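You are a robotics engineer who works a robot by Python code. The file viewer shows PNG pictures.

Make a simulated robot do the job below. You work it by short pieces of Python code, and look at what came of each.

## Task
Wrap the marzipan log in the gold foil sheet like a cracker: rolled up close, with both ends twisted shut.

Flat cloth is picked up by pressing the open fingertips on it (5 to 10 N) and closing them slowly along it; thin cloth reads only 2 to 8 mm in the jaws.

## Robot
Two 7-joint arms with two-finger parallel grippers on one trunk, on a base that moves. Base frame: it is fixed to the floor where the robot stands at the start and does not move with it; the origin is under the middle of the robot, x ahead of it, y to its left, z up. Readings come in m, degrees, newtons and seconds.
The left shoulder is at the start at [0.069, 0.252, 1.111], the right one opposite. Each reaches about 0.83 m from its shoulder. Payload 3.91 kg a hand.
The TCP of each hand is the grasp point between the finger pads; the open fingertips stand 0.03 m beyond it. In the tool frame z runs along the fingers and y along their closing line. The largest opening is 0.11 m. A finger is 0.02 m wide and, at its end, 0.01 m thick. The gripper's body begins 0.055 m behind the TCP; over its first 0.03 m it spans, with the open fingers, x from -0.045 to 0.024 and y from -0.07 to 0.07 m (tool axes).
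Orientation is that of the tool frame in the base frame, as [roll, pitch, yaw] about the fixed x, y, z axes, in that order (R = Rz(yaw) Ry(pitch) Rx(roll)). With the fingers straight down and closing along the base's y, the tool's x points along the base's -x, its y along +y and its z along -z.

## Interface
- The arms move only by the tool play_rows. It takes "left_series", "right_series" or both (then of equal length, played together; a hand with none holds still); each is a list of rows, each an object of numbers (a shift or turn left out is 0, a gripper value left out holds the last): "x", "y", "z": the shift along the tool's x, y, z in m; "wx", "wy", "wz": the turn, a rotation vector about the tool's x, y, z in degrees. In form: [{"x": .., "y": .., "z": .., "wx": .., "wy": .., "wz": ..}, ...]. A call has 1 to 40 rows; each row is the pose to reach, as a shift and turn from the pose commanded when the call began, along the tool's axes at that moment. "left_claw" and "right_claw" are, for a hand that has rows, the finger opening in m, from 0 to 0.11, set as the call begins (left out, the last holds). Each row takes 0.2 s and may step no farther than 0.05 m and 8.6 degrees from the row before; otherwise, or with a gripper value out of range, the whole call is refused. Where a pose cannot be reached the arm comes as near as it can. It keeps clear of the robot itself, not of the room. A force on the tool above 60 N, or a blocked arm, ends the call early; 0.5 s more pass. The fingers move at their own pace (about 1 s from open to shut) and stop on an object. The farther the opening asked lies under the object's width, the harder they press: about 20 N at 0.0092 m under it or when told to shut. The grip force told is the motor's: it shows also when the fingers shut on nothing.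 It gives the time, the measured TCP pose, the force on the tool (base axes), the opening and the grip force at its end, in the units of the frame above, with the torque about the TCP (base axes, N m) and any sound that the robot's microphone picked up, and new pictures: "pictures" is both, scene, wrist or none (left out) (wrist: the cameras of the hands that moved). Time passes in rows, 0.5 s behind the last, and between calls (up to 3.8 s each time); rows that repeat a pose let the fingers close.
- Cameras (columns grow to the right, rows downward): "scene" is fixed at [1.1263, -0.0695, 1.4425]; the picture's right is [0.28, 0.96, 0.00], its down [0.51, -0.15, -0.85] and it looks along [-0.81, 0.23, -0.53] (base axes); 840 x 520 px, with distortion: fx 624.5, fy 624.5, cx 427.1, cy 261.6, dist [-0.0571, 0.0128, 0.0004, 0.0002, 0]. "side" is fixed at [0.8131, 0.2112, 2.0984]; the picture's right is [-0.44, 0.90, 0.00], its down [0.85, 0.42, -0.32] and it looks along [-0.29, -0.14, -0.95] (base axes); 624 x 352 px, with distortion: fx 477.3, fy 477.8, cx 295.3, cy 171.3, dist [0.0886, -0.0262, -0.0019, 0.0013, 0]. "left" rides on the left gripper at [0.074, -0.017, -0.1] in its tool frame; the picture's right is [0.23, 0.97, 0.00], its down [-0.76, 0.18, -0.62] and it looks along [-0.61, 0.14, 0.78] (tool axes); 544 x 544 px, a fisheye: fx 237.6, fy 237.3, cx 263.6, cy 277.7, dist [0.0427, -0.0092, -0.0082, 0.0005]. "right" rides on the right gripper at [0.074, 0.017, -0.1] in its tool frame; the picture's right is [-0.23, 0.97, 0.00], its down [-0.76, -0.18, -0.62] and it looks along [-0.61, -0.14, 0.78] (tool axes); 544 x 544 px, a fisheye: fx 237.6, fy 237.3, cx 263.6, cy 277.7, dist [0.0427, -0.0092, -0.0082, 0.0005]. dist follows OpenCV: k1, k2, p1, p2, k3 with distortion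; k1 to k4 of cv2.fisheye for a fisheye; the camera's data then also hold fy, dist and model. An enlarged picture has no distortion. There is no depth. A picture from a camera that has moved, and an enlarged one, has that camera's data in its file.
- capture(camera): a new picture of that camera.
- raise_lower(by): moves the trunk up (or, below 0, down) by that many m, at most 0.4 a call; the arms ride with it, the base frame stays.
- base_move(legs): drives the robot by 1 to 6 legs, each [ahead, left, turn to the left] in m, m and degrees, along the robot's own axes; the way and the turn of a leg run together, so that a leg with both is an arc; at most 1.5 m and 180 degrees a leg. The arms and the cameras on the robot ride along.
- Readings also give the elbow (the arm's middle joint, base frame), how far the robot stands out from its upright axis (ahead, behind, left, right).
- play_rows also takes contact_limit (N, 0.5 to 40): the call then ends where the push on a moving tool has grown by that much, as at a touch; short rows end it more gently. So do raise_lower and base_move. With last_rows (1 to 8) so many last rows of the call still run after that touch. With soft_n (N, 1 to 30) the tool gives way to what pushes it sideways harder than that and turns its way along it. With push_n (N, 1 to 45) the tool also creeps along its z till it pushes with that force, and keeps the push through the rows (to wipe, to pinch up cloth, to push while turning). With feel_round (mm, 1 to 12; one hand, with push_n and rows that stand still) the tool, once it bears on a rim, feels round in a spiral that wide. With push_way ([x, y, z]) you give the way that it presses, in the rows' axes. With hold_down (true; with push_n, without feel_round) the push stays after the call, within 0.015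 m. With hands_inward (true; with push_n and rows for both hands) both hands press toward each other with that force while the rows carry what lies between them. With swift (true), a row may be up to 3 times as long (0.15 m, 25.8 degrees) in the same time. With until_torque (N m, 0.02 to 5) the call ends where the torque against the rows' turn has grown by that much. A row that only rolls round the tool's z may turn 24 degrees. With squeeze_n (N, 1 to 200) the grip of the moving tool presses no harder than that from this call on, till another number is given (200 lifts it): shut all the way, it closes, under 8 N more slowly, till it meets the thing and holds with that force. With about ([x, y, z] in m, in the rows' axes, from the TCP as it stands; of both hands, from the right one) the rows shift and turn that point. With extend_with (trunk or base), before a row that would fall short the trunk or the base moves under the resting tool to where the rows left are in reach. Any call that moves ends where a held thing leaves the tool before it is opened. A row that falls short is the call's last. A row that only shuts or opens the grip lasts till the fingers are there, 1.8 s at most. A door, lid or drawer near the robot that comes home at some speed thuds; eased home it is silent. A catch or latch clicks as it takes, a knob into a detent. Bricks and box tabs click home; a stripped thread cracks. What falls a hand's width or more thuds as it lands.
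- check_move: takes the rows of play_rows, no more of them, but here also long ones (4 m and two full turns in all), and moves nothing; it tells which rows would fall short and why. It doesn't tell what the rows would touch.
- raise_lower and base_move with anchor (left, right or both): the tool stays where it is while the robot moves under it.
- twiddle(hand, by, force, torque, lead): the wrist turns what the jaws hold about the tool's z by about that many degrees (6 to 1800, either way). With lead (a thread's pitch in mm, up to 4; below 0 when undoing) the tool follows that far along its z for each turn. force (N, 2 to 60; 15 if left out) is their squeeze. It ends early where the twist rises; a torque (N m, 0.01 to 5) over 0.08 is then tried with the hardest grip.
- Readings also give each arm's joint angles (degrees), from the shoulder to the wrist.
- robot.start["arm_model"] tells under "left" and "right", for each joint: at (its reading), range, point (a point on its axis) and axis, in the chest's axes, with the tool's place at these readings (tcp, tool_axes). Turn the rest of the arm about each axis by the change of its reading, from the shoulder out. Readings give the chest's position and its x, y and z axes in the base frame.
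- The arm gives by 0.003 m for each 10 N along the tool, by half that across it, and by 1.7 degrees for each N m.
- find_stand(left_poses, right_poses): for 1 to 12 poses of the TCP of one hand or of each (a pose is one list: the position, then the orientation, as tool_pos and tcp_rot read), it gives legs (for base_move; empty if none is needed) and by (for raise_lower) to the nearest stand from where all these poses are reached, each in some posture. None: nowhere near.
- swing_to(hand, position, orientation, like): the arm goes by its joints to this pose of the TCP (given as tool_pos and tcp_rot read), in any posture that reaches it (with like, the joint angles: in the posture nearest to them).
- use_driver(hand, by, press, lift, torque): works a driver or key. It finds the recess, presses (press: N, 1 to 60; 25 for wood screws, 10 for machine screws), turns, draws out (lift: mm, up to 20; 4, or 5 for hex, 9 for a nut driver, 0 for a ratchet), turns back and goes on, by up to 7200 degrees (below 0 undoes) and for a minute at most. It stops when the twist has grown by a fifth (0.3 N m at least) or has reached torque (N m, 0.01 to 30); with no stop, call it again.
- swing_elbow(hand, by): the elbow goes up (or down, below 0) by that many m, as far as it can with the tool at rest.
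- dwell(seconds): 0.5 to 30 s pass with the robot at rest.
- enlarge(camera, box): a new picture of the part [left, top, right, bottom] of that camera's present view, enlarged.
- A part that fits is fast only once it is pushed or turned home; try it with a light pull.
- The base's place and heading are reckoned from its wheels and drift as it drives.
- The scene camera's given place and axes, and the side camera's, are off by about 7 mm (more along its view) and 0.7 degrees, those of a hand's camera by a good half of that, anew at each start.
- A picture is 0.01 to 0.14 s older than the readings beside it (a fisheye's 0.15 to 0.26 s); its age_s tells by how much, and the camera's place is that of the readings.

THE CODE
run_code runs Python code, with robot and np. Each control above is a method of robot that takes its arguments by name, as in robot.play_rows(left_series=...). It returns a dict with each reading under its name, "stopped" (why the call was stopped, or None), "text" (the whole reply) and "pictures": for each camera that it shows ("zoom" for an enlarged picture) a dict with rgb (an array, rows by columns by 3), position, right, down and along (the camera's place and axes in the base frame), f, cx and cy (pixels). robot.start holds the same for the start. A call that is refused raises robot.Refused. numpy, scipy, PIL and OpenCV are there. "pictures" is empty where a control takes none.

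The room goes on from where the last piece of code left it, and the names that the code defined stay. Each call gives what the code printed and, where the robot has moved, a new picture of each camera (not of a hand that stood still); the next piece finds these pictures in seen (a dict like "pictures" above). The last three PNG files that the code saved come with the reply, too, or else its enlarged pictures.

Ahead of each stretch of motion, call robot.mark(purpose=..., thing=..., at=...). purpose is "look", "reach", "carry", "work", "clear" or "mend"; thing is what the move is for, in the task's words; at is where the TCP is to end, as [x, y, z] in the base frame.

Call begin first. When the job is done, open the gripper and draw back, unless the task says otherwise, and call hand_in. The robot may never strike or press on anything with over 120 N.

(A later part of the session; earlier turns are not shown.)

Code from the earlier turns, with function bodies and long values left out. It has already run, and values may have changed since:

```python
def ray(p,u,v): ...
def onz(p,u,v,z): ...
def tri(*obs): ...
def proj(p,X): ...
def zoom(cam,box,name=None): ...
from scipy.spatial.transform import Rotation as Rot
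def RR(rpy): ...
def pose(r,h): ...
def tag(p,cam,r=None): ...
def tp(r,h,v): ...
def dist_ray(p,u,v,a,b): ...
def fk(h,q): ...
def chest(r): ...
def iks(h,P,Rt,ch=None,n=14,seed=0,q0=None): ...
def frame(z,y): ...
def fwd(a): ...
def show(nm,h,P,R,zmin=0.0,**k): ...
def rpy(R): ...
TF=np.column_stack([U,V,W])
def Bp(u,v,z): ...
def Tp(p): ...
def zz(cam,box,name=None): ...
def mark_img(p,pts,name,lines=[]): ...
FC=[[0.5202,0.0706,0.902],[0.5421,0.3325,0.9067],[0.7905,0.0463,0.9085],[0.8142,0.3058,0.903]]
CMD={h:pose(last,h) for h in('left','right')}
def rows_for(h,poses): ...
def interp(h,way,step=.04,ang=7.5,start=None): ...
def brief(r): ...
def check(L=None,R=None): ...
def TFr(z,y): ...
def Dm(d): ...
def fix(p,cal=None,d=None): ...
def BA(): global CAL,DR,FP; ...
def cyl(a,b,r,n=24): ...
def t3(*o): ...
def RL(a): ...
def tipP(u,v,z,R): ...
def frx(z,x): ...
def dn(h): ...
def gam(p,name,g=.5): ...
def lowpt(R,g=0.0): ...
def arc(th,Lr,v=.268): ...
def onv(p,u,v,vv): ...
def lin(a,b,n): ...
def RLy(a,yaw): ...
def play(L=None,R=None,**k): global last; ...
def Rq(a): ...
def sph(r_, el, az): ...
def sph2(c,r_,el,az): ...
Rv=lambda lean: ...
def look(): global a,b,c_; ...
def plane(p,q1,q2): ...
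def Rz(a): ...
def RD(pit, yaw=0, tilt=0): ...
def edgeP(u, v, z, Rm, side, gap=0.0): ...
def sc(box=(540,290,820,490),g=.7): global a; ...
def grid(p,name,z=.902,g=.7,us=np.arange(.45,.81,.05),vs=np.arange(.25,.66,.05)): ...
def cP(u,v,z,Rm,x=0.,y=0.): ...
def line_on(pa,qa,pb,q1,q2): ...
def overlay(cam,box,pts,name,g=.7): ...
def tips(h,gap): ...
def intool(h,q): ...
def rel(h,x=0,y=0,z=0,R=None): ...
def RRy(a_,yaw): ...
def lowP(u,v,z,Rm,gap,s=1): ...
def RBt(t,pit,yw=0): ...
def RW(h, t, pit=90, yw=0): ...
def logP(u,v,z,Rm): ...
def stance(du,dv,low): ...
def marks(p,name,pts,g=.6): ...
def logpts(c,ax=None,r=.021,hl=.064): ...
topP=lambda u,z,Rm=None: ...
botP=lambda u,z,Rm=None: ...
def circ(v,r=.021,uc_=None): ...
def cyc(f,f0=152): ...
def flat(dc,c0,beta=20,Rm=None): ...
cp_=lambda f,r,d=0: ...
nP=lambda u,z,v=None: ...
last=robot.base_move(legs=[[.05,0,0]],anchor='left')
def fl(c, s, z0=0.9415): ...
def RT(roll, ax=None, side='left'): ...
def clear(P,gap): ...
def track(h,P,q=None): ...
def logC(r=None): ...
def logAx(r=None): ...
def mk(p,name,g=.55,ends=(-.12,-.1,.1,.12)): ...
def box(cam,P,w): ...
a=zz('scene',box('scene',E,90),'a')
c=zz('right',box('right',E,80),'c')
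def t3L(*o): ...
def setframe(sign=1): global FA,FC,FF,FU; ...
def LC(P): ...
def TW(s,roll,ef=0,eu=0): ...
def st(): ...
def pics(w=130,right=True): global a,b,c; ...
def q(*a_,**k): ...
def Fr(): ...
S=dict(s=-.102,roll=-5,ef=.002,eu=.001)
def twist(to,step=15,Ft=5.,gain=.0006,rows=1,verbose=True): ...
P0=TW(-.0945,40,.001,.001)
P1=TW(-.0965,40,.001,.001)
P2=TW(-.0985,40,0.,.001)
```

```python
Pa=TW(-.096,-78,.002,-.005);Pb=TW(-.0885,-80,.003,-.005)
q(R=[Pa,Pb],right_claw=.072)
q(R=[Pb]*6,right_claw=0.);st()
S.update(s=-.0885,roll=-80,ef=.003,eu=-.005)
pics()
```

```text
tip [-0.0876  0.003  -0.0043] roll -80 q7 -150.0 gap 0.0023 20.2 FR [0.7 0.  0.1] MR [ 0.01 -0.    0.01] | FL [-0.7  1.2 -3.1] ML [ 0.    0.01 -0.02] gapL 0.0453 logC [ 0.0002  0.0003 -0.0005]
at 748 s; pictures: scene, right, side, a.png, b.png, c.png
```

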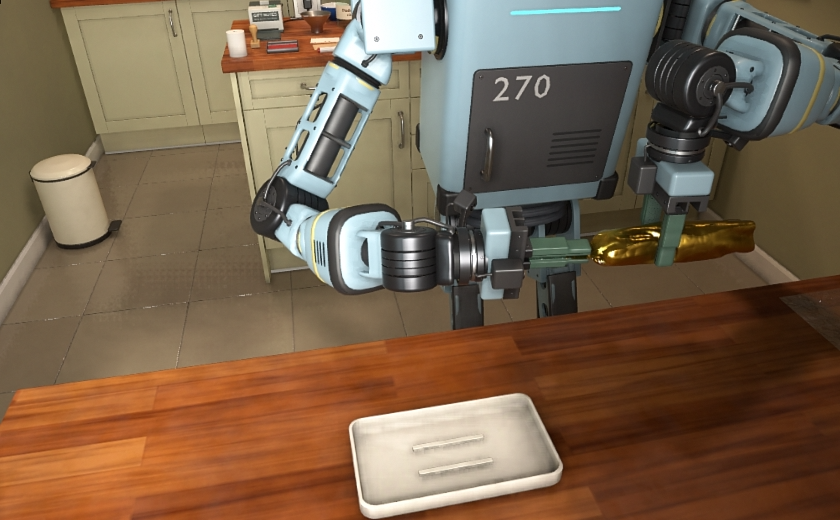

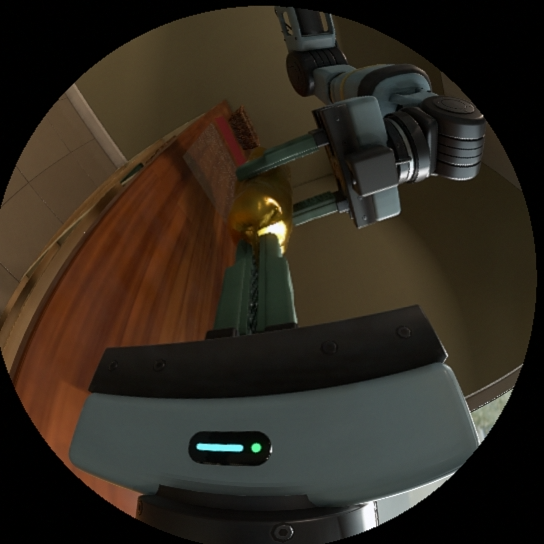

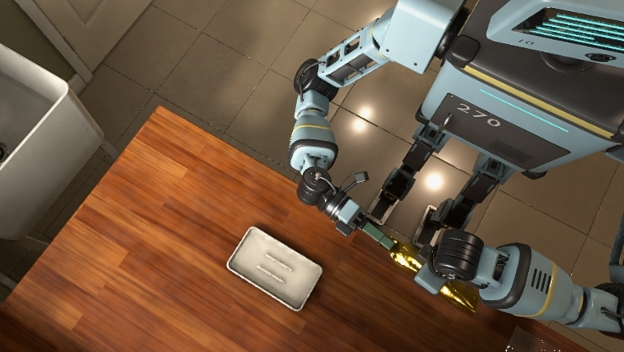

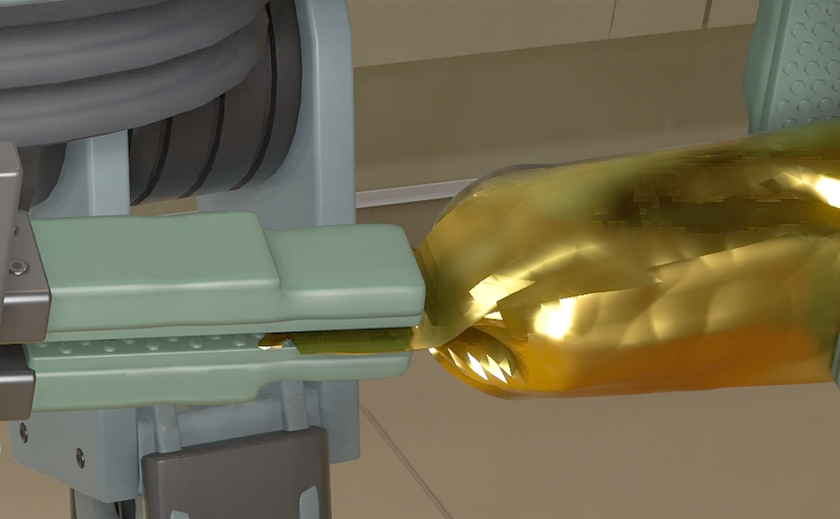

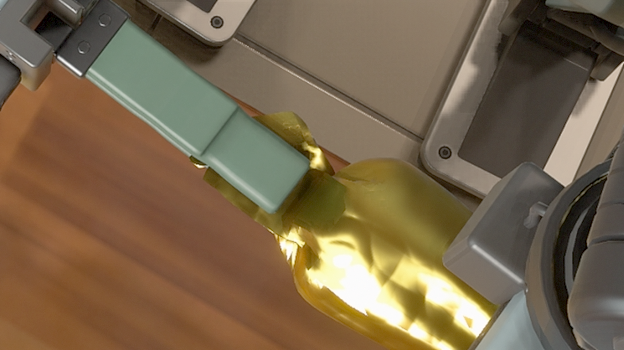

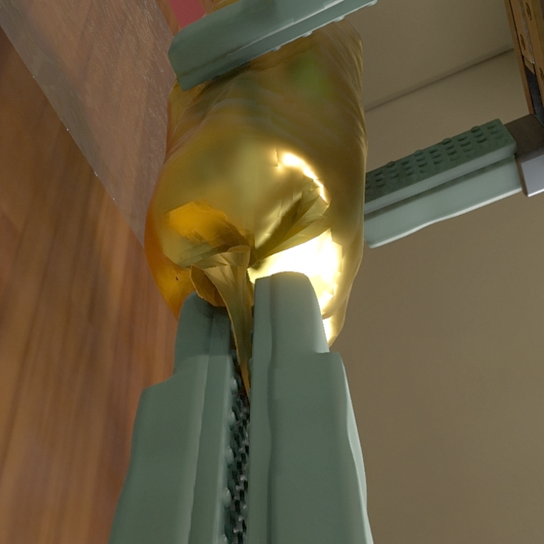

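```python
for s,ef,eu in((-.093,.002,-.002),(-.097,.001,0.),(-.100,.001,0.),(-.103,.001,0.)):
    P=TW(s,-80,ef,eu);q(R=[P,P]);st();S.update(s=s,ef=ef,eu=eu)
    if Fr()[0]>6: break
twist(100,step=22.5,Ft=5.5)
pics()
```

```text
tip [-0.0914  0.002  -0.0019] roll -80 q7 -149.6 gap 0.0023 19.5 FR [ 2.9  0.1 -0.5] MR [ 0.01  0.02 -0.02] | FL [-3.  -1.3 -2. ] ML [ 0.01 -0.02 -0.09] gapL 0.0453 logC [-0.0017 -0.0001 -0.0003]
tip [-0.0952  0.003   0.0007] roll -80 q7 -149.5 gap 0.0023 20.1 FR [ 4.7 -0.1 -0.3] MR [ 0.01 -0.01 -0.02] | FL [-4.1 -0.5 -2.7] ML [ 0.02 -0.07 -0.09] gapL 0.0453 logC [-0.0018 -0.0006 -0.0008]
tip [-0.0983  0.0009  0.0003] roll -80 q7 -149.6 gap 0.0023 20.3 FR [6.8 2.1 0.6] MR [ 0.    0.02 -0.01] | FL [-7.3 -1.4 -2.2] ML [-0.01 -0.1  -0.21] gapL 0.0453 logC [-0.0031 -0.0017 -0.0008]
tip [-0.0973  0.0013  0.0006] roll -58 q7 -130.2 gap 0.0023 20.1 FR [6.3 1.6 0.2] MR [-0.07  0.04  0.04] | FL [-5.2 -0.2 -2.5] ML [ 0.07 -0.1  -0.18] gapL 0.0453 logC [-0.0025 -0.0016 -0.0011]
tip [-0.0977  0.001   0.0003] roll -35 q7 -110.0 gap 0.0023 20.1 FR [4.3 1.1 0.3] MR [-0.02  0.05  0.01] | FL [-5.5 -1.3 -3.1] ML [ 0.07 -0.08 -0.13] gapL 0.0453 logC [-0.0024 -0.0019 -0.0018]
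tip [-0.0953  0.0021  0.0015] roll -13 q7 -90.7 gap 0.0023 20.4 FR [ 6.8  2.1 -0.3] MR [-0.05  0.06 -0.07] | FL [-7.2 -2.6 -3.1] ML [ 0.11 -0.11 -0.27] gapL 0.0453 logC [-0.0022 -0.0017 -0.0002]
tip [-0.0953  0.0017 -0.0003] roll 10 q7 -72.0 gap 0.0023 20.1 FR [7.  2.3 0.7] MR [-0.08  0.07 -0.08] | FL [-7.  -2.5 -3.3] ML [ 0.08 -0.05 -0.3 ] gapL 0.0453 logC [-0.0025 -0.002  -0.0004]
tip [-0.0953  0.0021 -0.0007] roll 32 q7 -54.0 gap 0.0023 19.9 FR [7.5 2.3 1.3] MR [-0.05  0.04 -0.13] | FL [-8.1 -2.5 -4.1] ML [ 0.11 -0.13 -0.29] gapL 0.0453 logC [-0.0028 -0.0022 -0.0003]
tip [-0.0934  0.0023  0.0005] roll 55 q7 -35.5 gap 0.0023 19.9 FR [7.  4.2 0.3] MR [-0.05  0.03 -0.12] | FL [-7.2 -3.7 -2.6] ML [ 0.12 -0.14 -0.31] gapL 0.0453 logC [-0.0025 -0.0022 -0.0003]
tip [-0.092   0.0016  0.0007] roll 77 q7 -17.3 gap 0.0023 19.6 FR [ 7.7  3.8 -0.4] MR [-0.09  0.01 -0.17] | FL [-7.7 -5.  -1.8] ML [ 0.11 -0.13 -0.44] gapL 0.0453 logC [-0.0028 -0.0027 -0.0009]
tip [-0.0914  0.0042  0.0011] roll 100 q7 0.6 gap 0.0021 20.3 FR [ 5.2  2.3 -1.1] MR [-0.05 -0.02 -0.12] | FL [-4.6 -2.  -1. ] ML [ 0.07 -0.11 -0.21] gapL 0.0453 logC [-0.0017 -0.0025 -0.0008]
at 757 s; pictures: scene, right, side, a.png, b.png, c.png
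```

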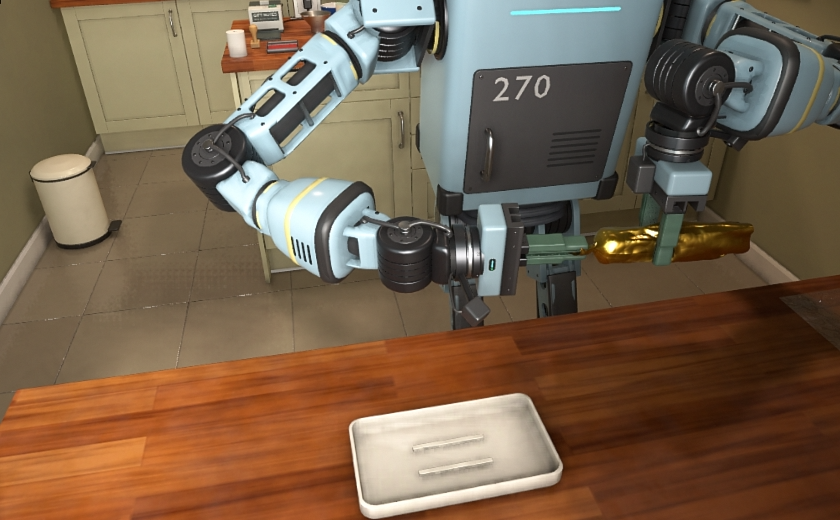

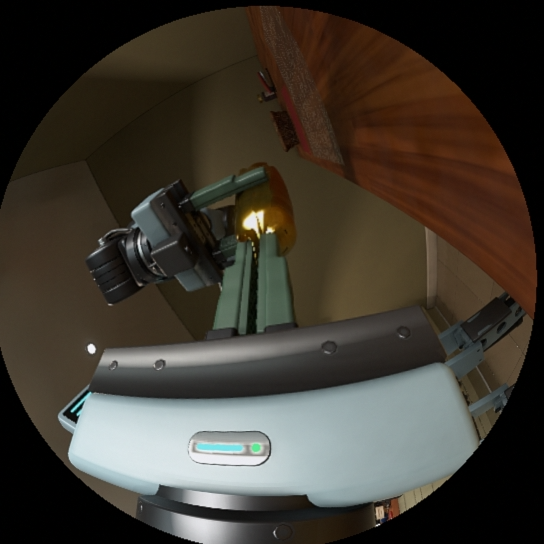

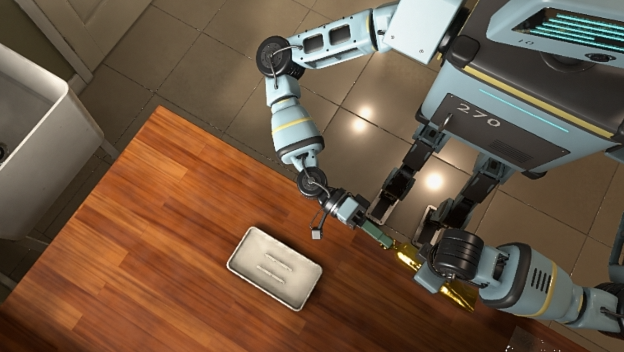

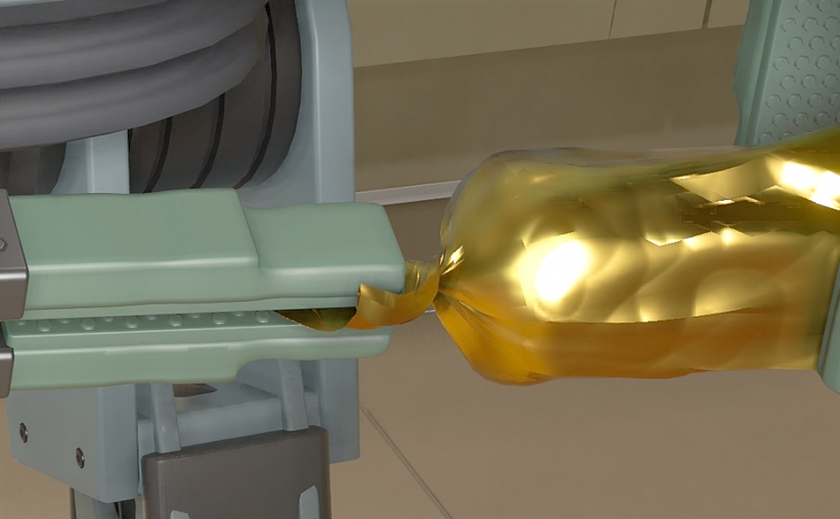

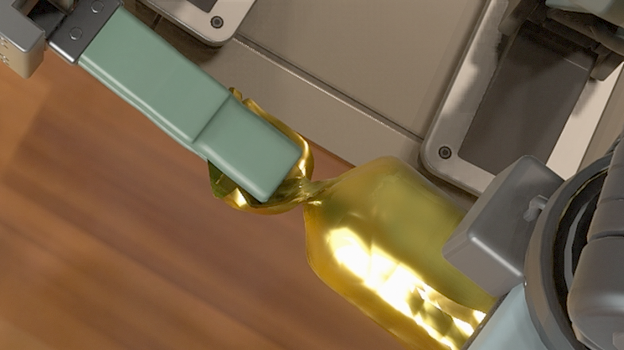

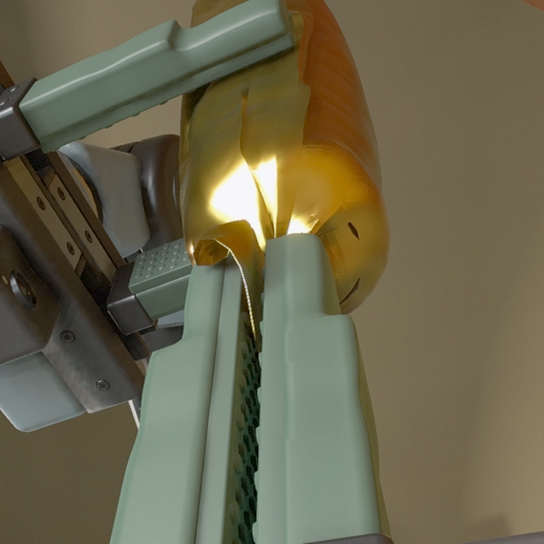

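```python
S['ef']=.002
twist(145,step=22.5,Ft=4.5)
pics()
```

```text
tip [-0.0909  0.003  -0.0002] roll 123 q7 18.2 gap 0.0021 20.1 FR [ 4.   1.6 -1.3] MR [-0.05  0.   -0.06] | FL [-4.1 -1.7 -2. ] ML [ 0.06 -0.14 -0.16] gapL 0.0453 logC [-0.0031 -0.002  -0.0001]
tip [-0.0923  0.003   0.0005] roll 145 q7 35.8 gap 0.0022 20.2 FR [ 5.6  1.2 -1. ] MR [-0.07 -0.04 -0.04] | FL [-6.2 -2.1 -0.4] ML [ 0.04 -0.15 -0.16] gapL 0.0453 logC [-0.0034 -0.0019  0.    ]
at 759 s; pictures: scene, right, side, a.png, b.png, c.png
```

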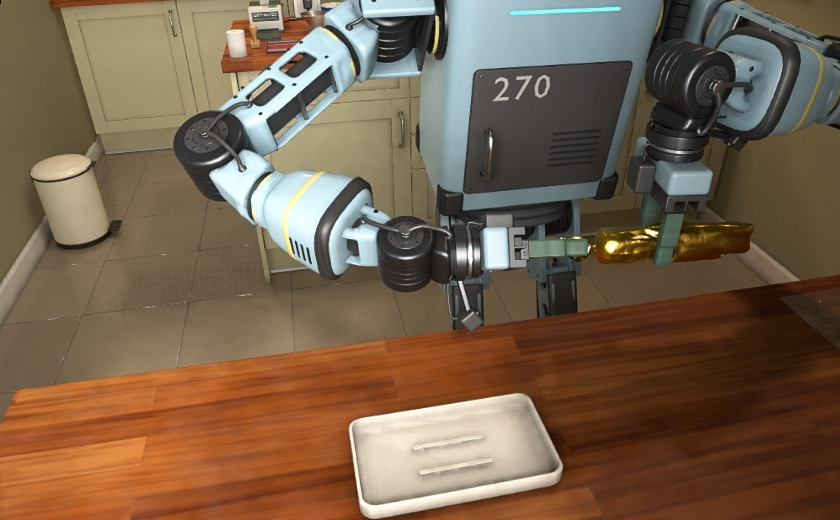

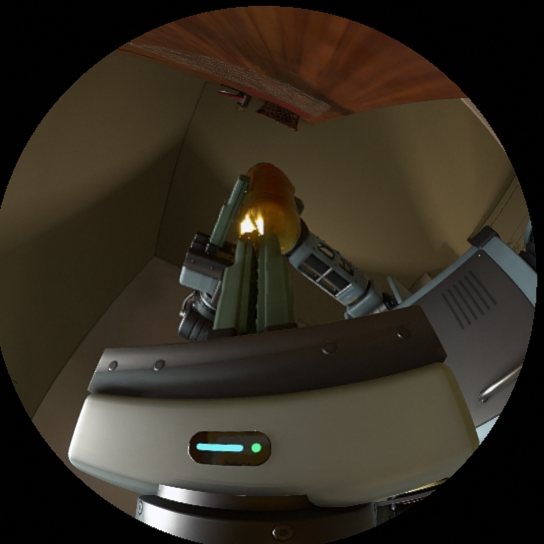

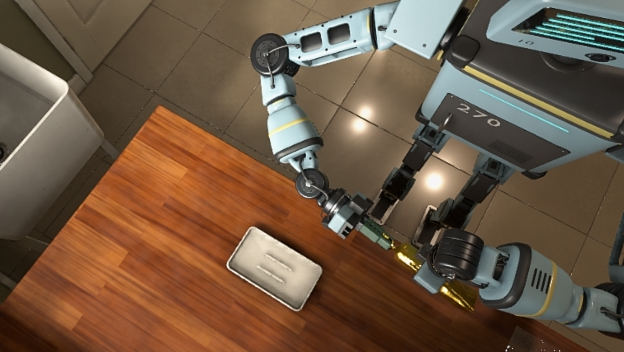

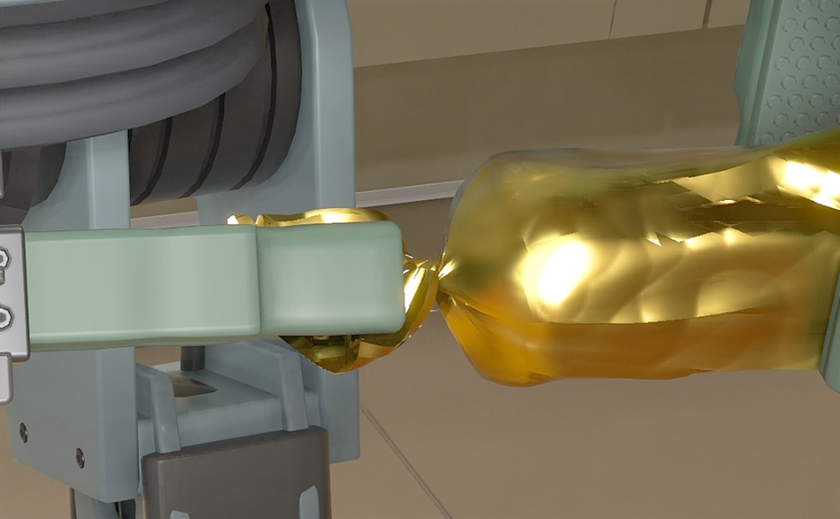

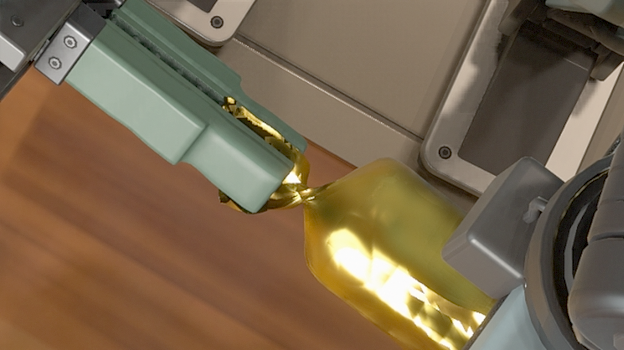

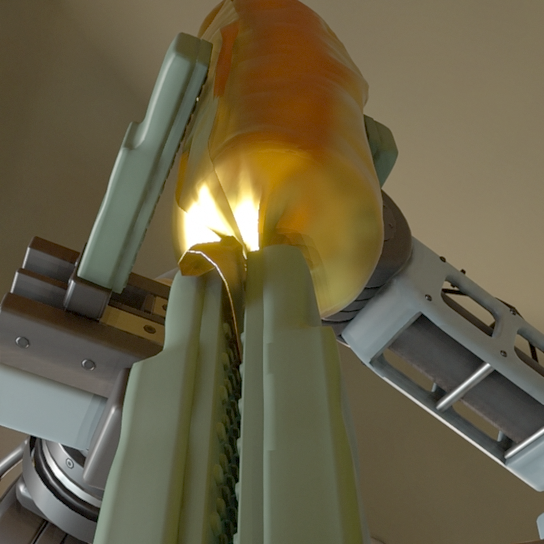

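```python
robot.mark(purpose='clear',thing='right end of the foil roll',at=[float(x) for x in TW(-.165,145,.002,0)[0]])
P0=TW(-.0895,145,.002,0)
q(R=[P0,P0]);st()
q(R=[P0,P0,P0]+interp('right',[(*TW(-.168,145,.002,0),.02)],start=P0),right_claw=.06);st()
E=FC-FA*.09
a=zz('scene',box('scene',E,90),'a');b=zz('side',box('side',E,65),'b');c=zz('right',box('right',E,80),'c')
for p,n in((a,'a'),(b,'b'),(c,'c')): gam(p,n,.6)
```

```text
tip [-0.0885  0.0037  0.0012] roll 145 q7 36.1 gap 0.0022 19.8 FR [ 2.2  0.9 -1.3] MR [-0.05 -0.06 -0.06] | FL [-2.5 -1.5 -0.8] ML [ 0.03 -0.13 -0.13] gapL 0.0453 logC [ 0.0004 -0.0013  0.0001]
tip [-0.1672  0.0012  0.0012] roll 145 q7 32.3 gap 0.0598 0.0 FR [-0.7 -0.4  0. ] MR [-0.01  0.01 -0.04] | FL [-0.3  0.7 -2.7] ML [ 0.02 -0.    0.01] gapL 0.0453 logC [ 0.0008 -0.0011 -0.0003]
at 762 s; pictures: scene, right, side, a.png, b.png, c.png
```

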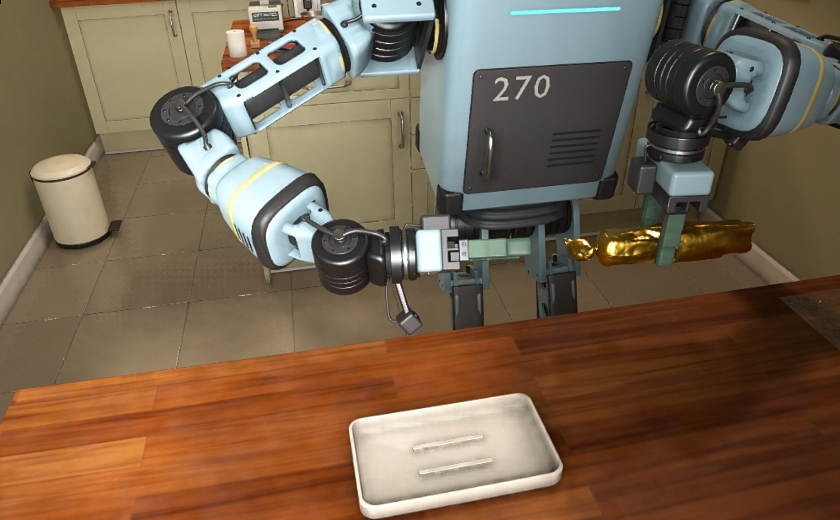

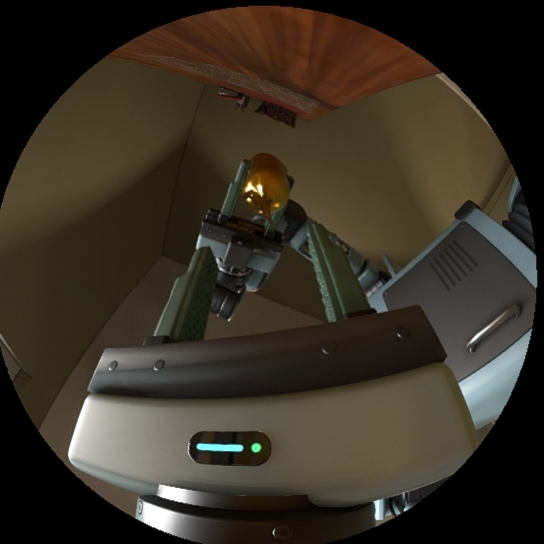

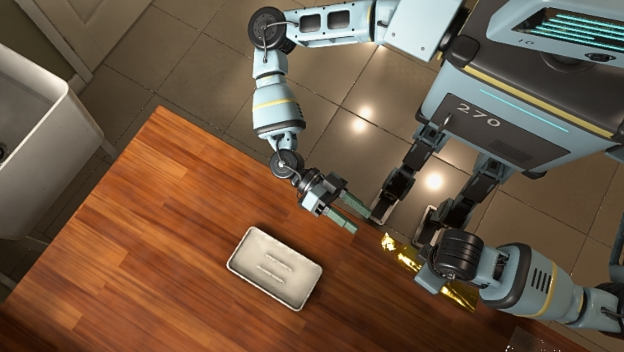

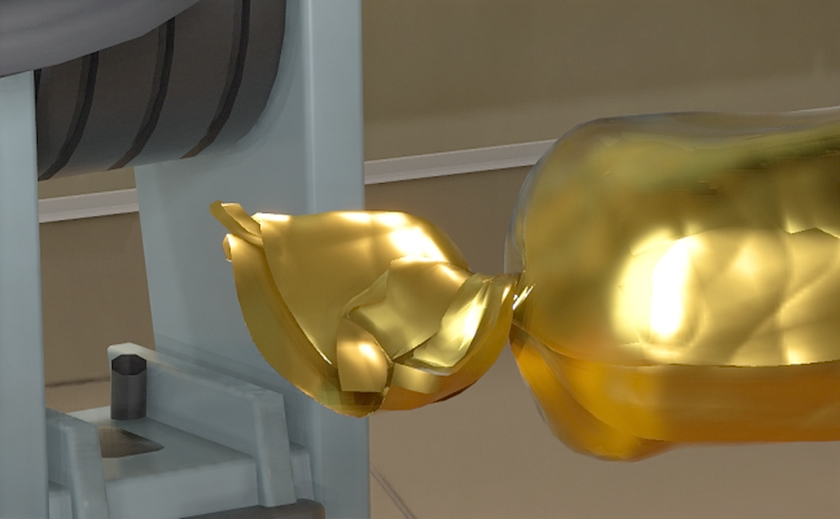

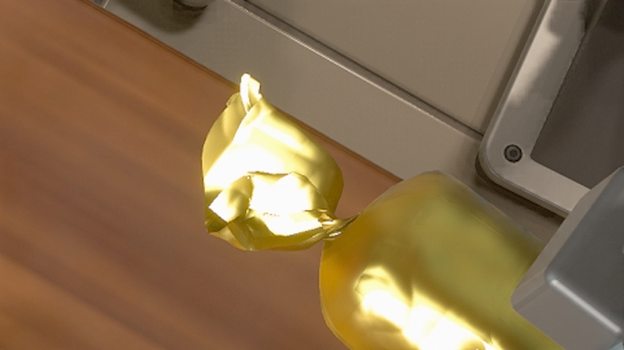

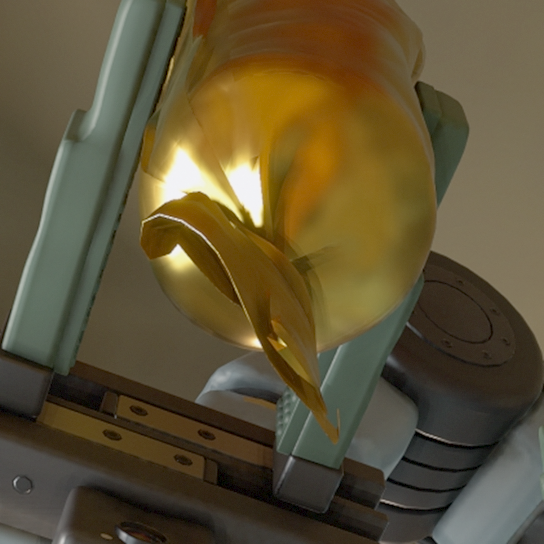

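```python
pL,RL0=CMD['left']
L=[(pL,RL0@Rot.from_rotvec([0,0,-np.radians(t)]).as_matrix()) for t in [5,14]+list(np.linspace(14,166,12)[1:])+[175,180]]
Rr=interp('right',[TW(-.172,180,0,0)],ang=2.5)
print(len(L),len(Rr),robot.check_move(left_series=rows_for('left',L))['text'])
robot.mark(purpose='carry',thing='foil roll, left end to the right hand',at=[float(x) for x in pL])
play(L,Rr,right_claw=.085)
setframe(-1);print(Tp(FC),TF.T@FA);st()
def mk(p,name,g=.55,ends=(-.12,-.1,.1,.12)):
    marks(p,name,logpts(FC,FA,hl=.07)+[('%d'%round(s*100),FC+FA*s) for s in ends],g=g)
a=zz('scene',box('scene',FC,250),'a');mk(a,'a')
b=zz('side',box('side',FC,170),'b');mk(b,'b')
c=zz('right',box('right',FC-FA*.09,110),'c');mk(c,'c')
```

```text
15 14 every row is in reach
t 765.6 stopped None
left uvz [0.5331 0.4535 1.0591] z [ 0.02  0.   -1.  ] y [-0.99  0.14 -0.02] F [-0.2 -0.  -2.5] M [ 0.   -0.02  0.02] gap 0.0448 20.2 q [92.7, 15.4, -78.2, 98.2, 81.7, -100.5, 163.3]
right uvz [0.5061 0.2542 1.0419] z [0.14 0.99 0.  ] y [-0.99  0.14 -0.  ] F [-0.3  0.6 -0.4] M [-0.03 -0.04  0.02] gap 0.0853 0.1 q [60.2, 67.4, -75.5, 109.2, -2.5, 41.8, 63.4]
  > left joints allow a turn about the tool's z of: [330.0, -10.0]
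  > right joints allow a turn about the tool's z of: [140.0, -280.0]
[0.5334 0.4535 1.0429] [0.1374 0.9905 0.0035]
tip [-0.1712  0.0004 -0.0004] roll 180 q7 63.4 gap 0.0853 0.1 FR [ 0.5 -0.3 -0.4] MR [-0.05 -0.02  0.02] | FL [-0.1 -0.2 -2.5] ML [-0.02  0.    0.02] gapL 0.0448 logC [0. 0. 0.]
at 766 s; pictures: scene, right, left, side, a.png, b.png, c.png
```

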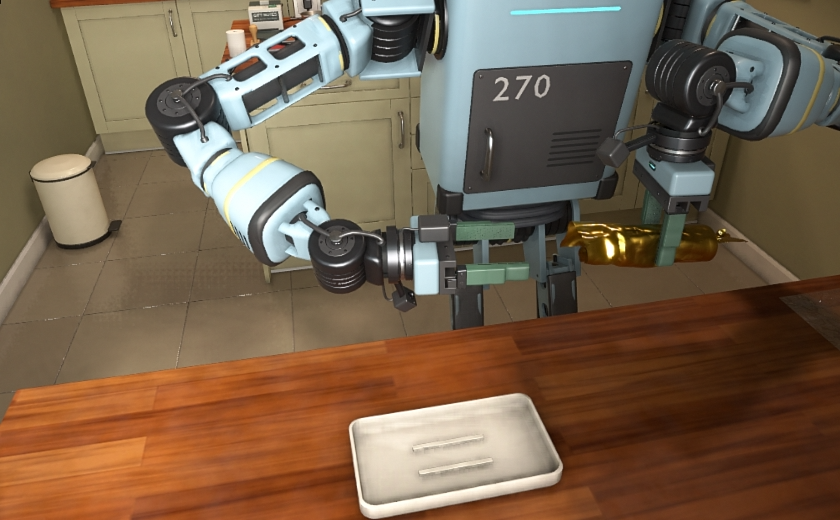

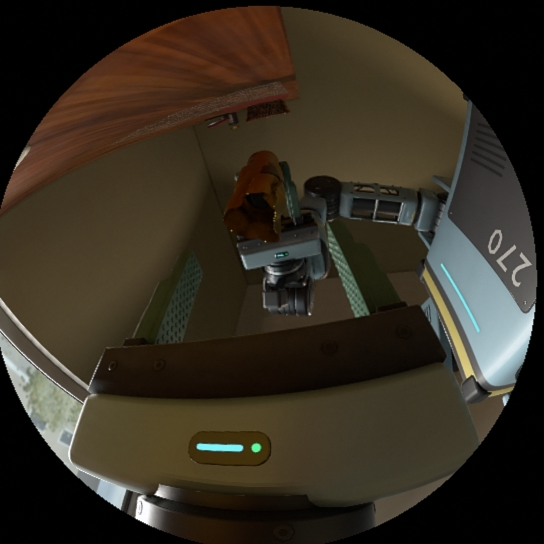

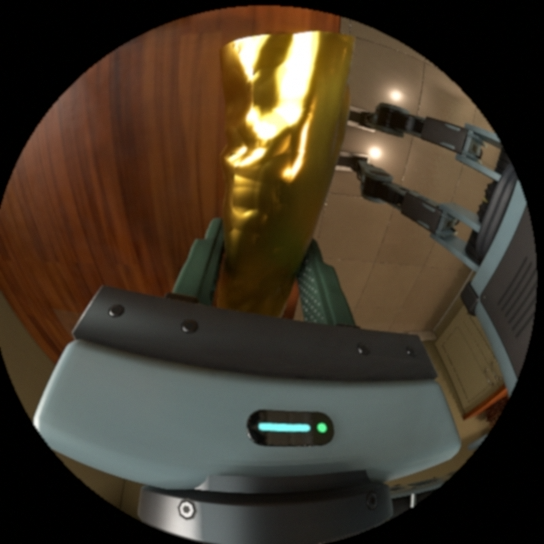

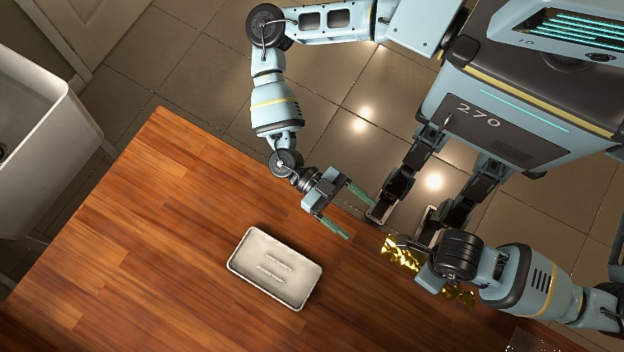

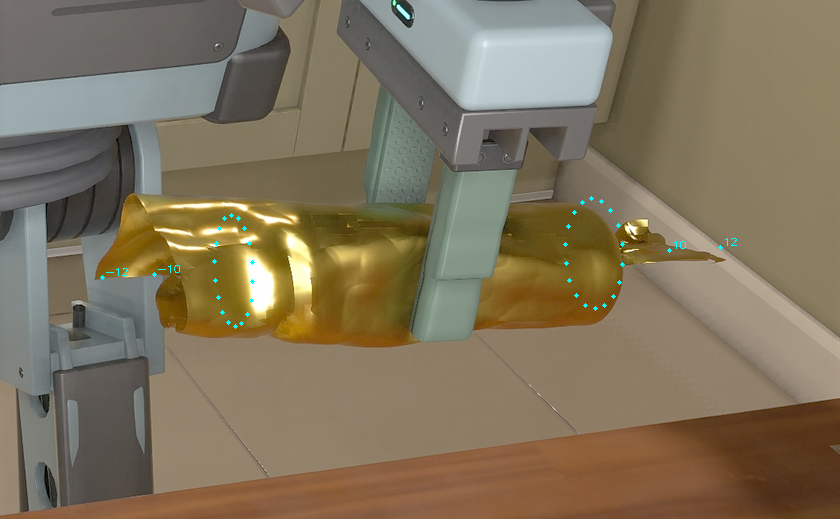

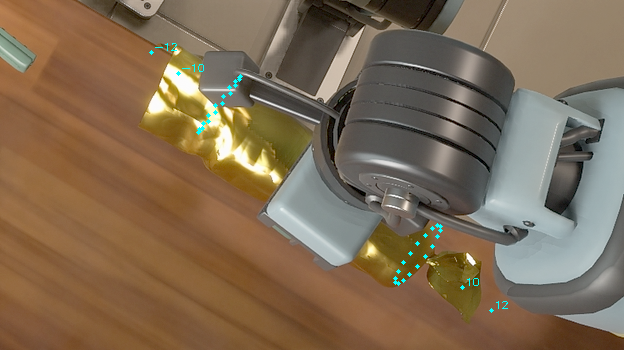

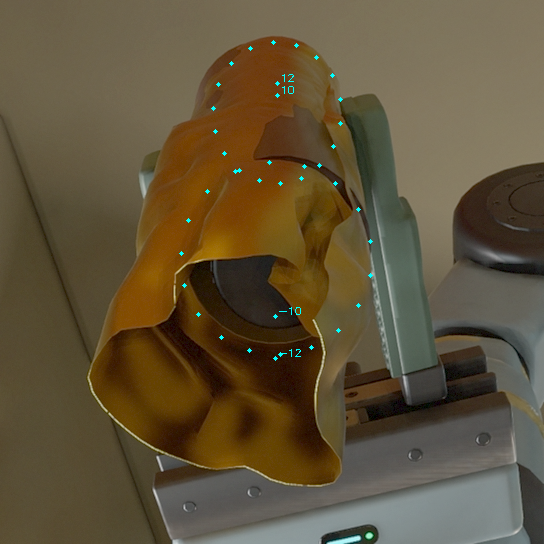

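```python
c=zz('right',[235,145,300,210],'c');gam(c,'c',.45)
c2=zz('right',[215,150,315,250],'c2');gam(c2,'a',.4)
d=zz('left',[190,10,390,210],'d');mk(d,'d',g=.7)
```

```text
at 766 s; pictures: c2.png, a.png, d.png
```

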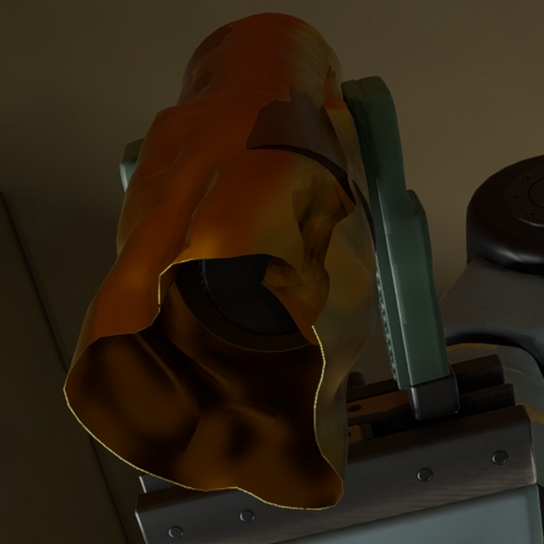

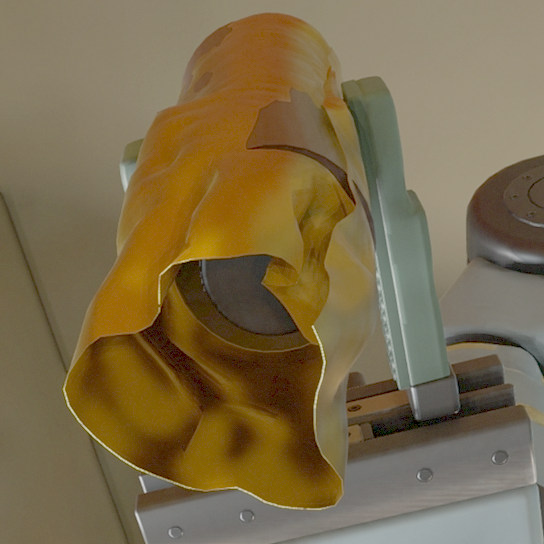

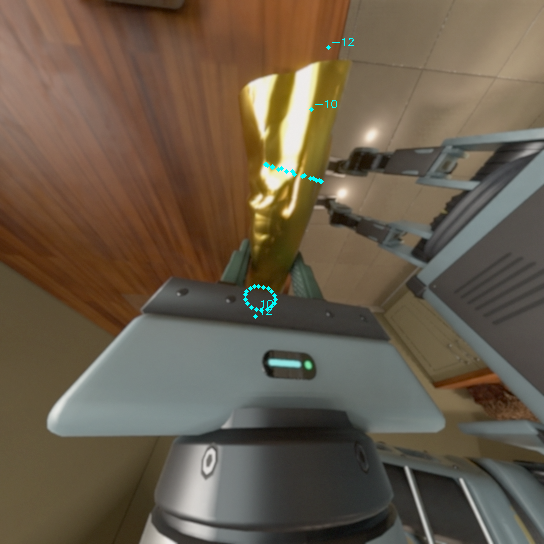

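```python
last=robot.dwell(seconds=.6)
c=zz('right',[215,150,315,250],'c');gam(c,'c',.42)
E=FC-FA*.085
a=zz('scene',box('scene',E,110),'a');gam(a,'a',.6);b=zz('side',box('side',E,75),'b');gam(b,'b',.6)
```

```text
at 766 s; pictures: scene, right, side, c.png, a.png, b.png
```

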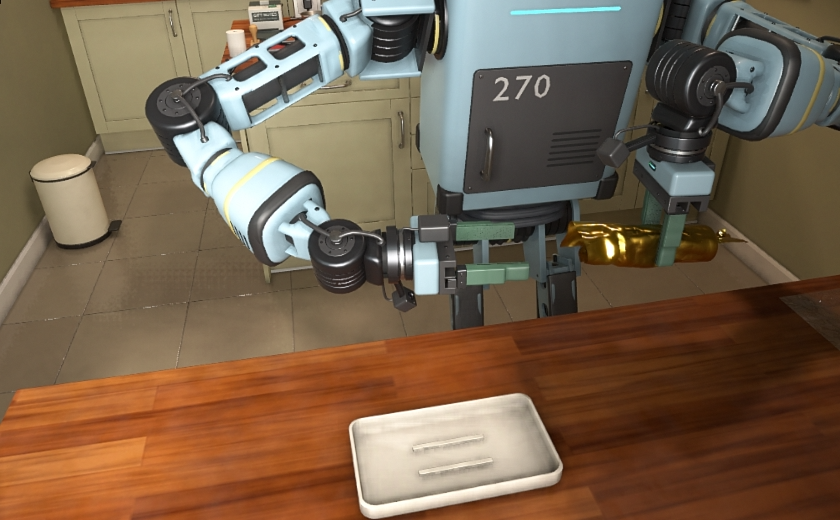

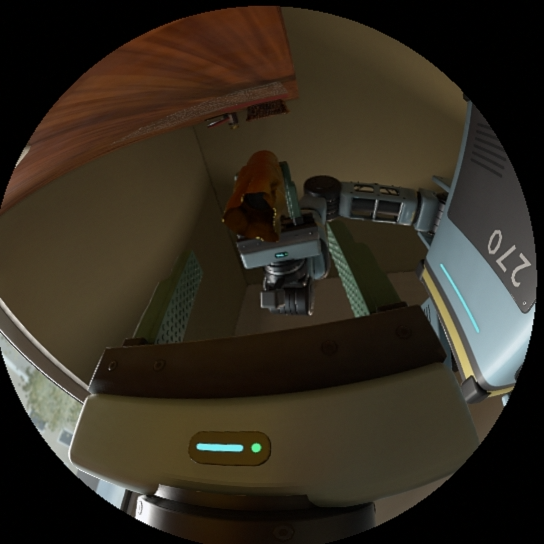

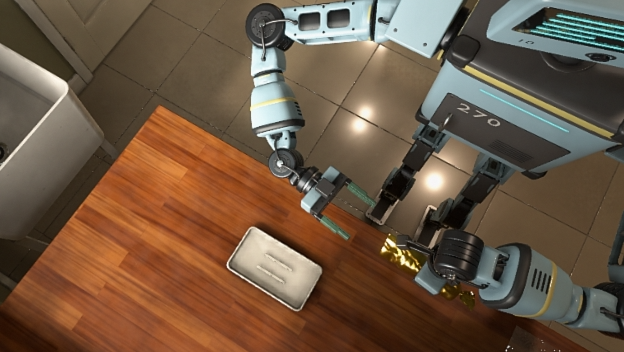

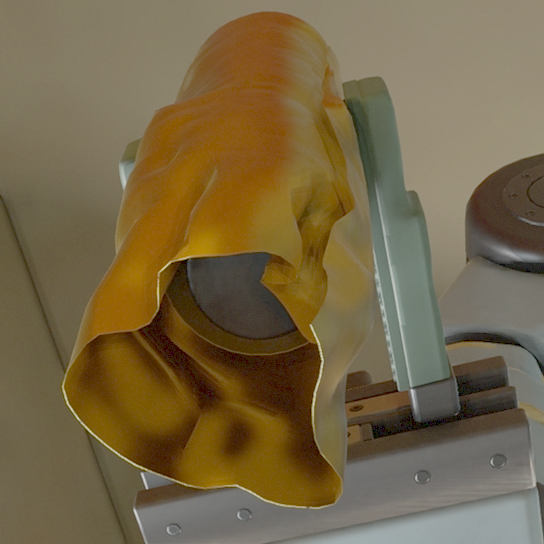

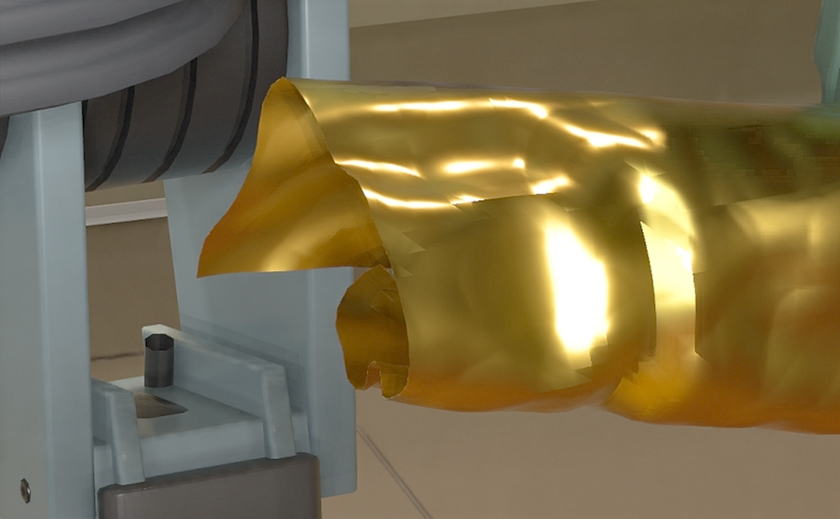

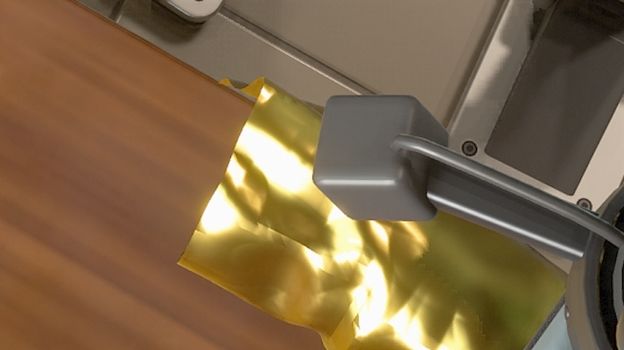

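```python
print('far',t3L((c,65,395),(b,178,263)))
print('near top',t3L((c,335,500),(a,283,78),(b,262,78)))
print('near low',t3L((c,312,325),(a,198,275),(b,220,80)))
print('bottom far',t3L((c,162,268),(a,358,388)))
print('far notch',t3L((c,150,325),(a,385,397)),t3L((c,150,325),(a,375,365)))
print('bottom near',t3L((c,275,258),(a,338,315)))
print('top',t3L((c,237,487),(a,335,165)))
pts=[]
for s in(-.064,):
    pts+=[('',FC+FA*s+r_*(np.cos(t)*FF+np.sin(t)*FU)) for t in np.arange(0,6.28,.2) for r_ in(.017,.021)]
marks(c,'c',pts,g=.42)
```

```text
far (array([-0.1   ,  0.0416,  0.0049]), array([0.0008, 0.0008]))
near top (array([-0.1114, -0.005 ,  0.0322]), array([0.0004, 0.0006, 0.0007]))
near low (array([-0.12  , -0.008 , -0.0057]), array([0.0002, 0.0001, 0.0003]))
bottom far (array([-0.0992,  0.0164, -0.0133]), array([0.0001, 0.0001]))
far notch (array([-0.0985,  0.0235, -0.0066]), array([0.0033, 0.0033])) (array([-0.0993,  0.0218, -0.0046]), array([0.0007, 0.0007]))
bottom near (array([-0.0975, -0.0027, -0.0106]), array([0.0006, 0.0006]))
top (array([-0.1071,  0.013 ,  0.0271]), array([0.0003, 0.0003]))
at 766 s; pictures: c.png
```

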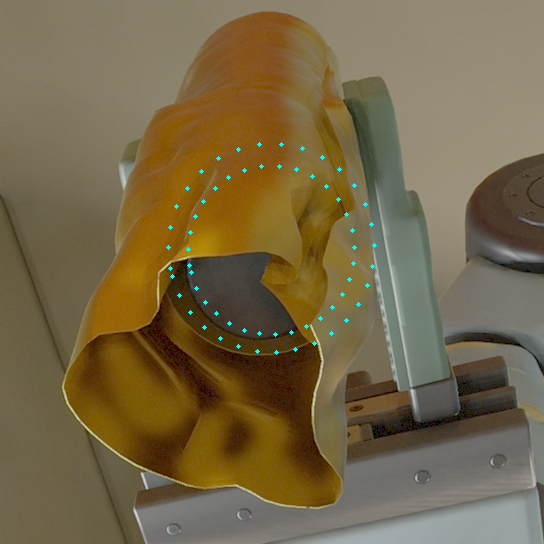

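```python
robot.mark(purpose='reach',thing='left end of the foil roll',at=[float(x) for x in TW(-.077,250,.003,-.003)[0]])
Rr=interp('right',[(*TW(-.132,250,.003,-.001),.02),(*TW(-.077,250,.003,-.003),.012)],ang=8)
print(robot.check_move(right_series=rows_for('right',Rr))['text'])
q(R=Rr+[Rr[-1]],right_claw=.09);st()
def pics(w=130):
    global a,b,c
    E=FC-FA*.085
    a=zz('scene',box('scene',E,w),'a');gam(a,'a',.6)
    b=zz('left',box('left',E,130),'b');gam(b,'b',.7)
    c=zz('right',box('right',E,150),'c');gam(c,'c',.55)
pics()
```

```text
every row is in reach
tip [-0.0762  0.0035 -0.0017] roll -110 q7 122.4 gap 0.0901 0.1 FR [ 0.5 -0.   0.1] MR [0.01 0.05 0.02] | FL [-0.2  0.2 -2.8] ML [-0.02  0.01  0.  ] gapL 0.0448 logC [ 0.0001  0.0001 -0.0001]
at 770 s; pictures: scene, right, side, a.png, b.png, c.png
```

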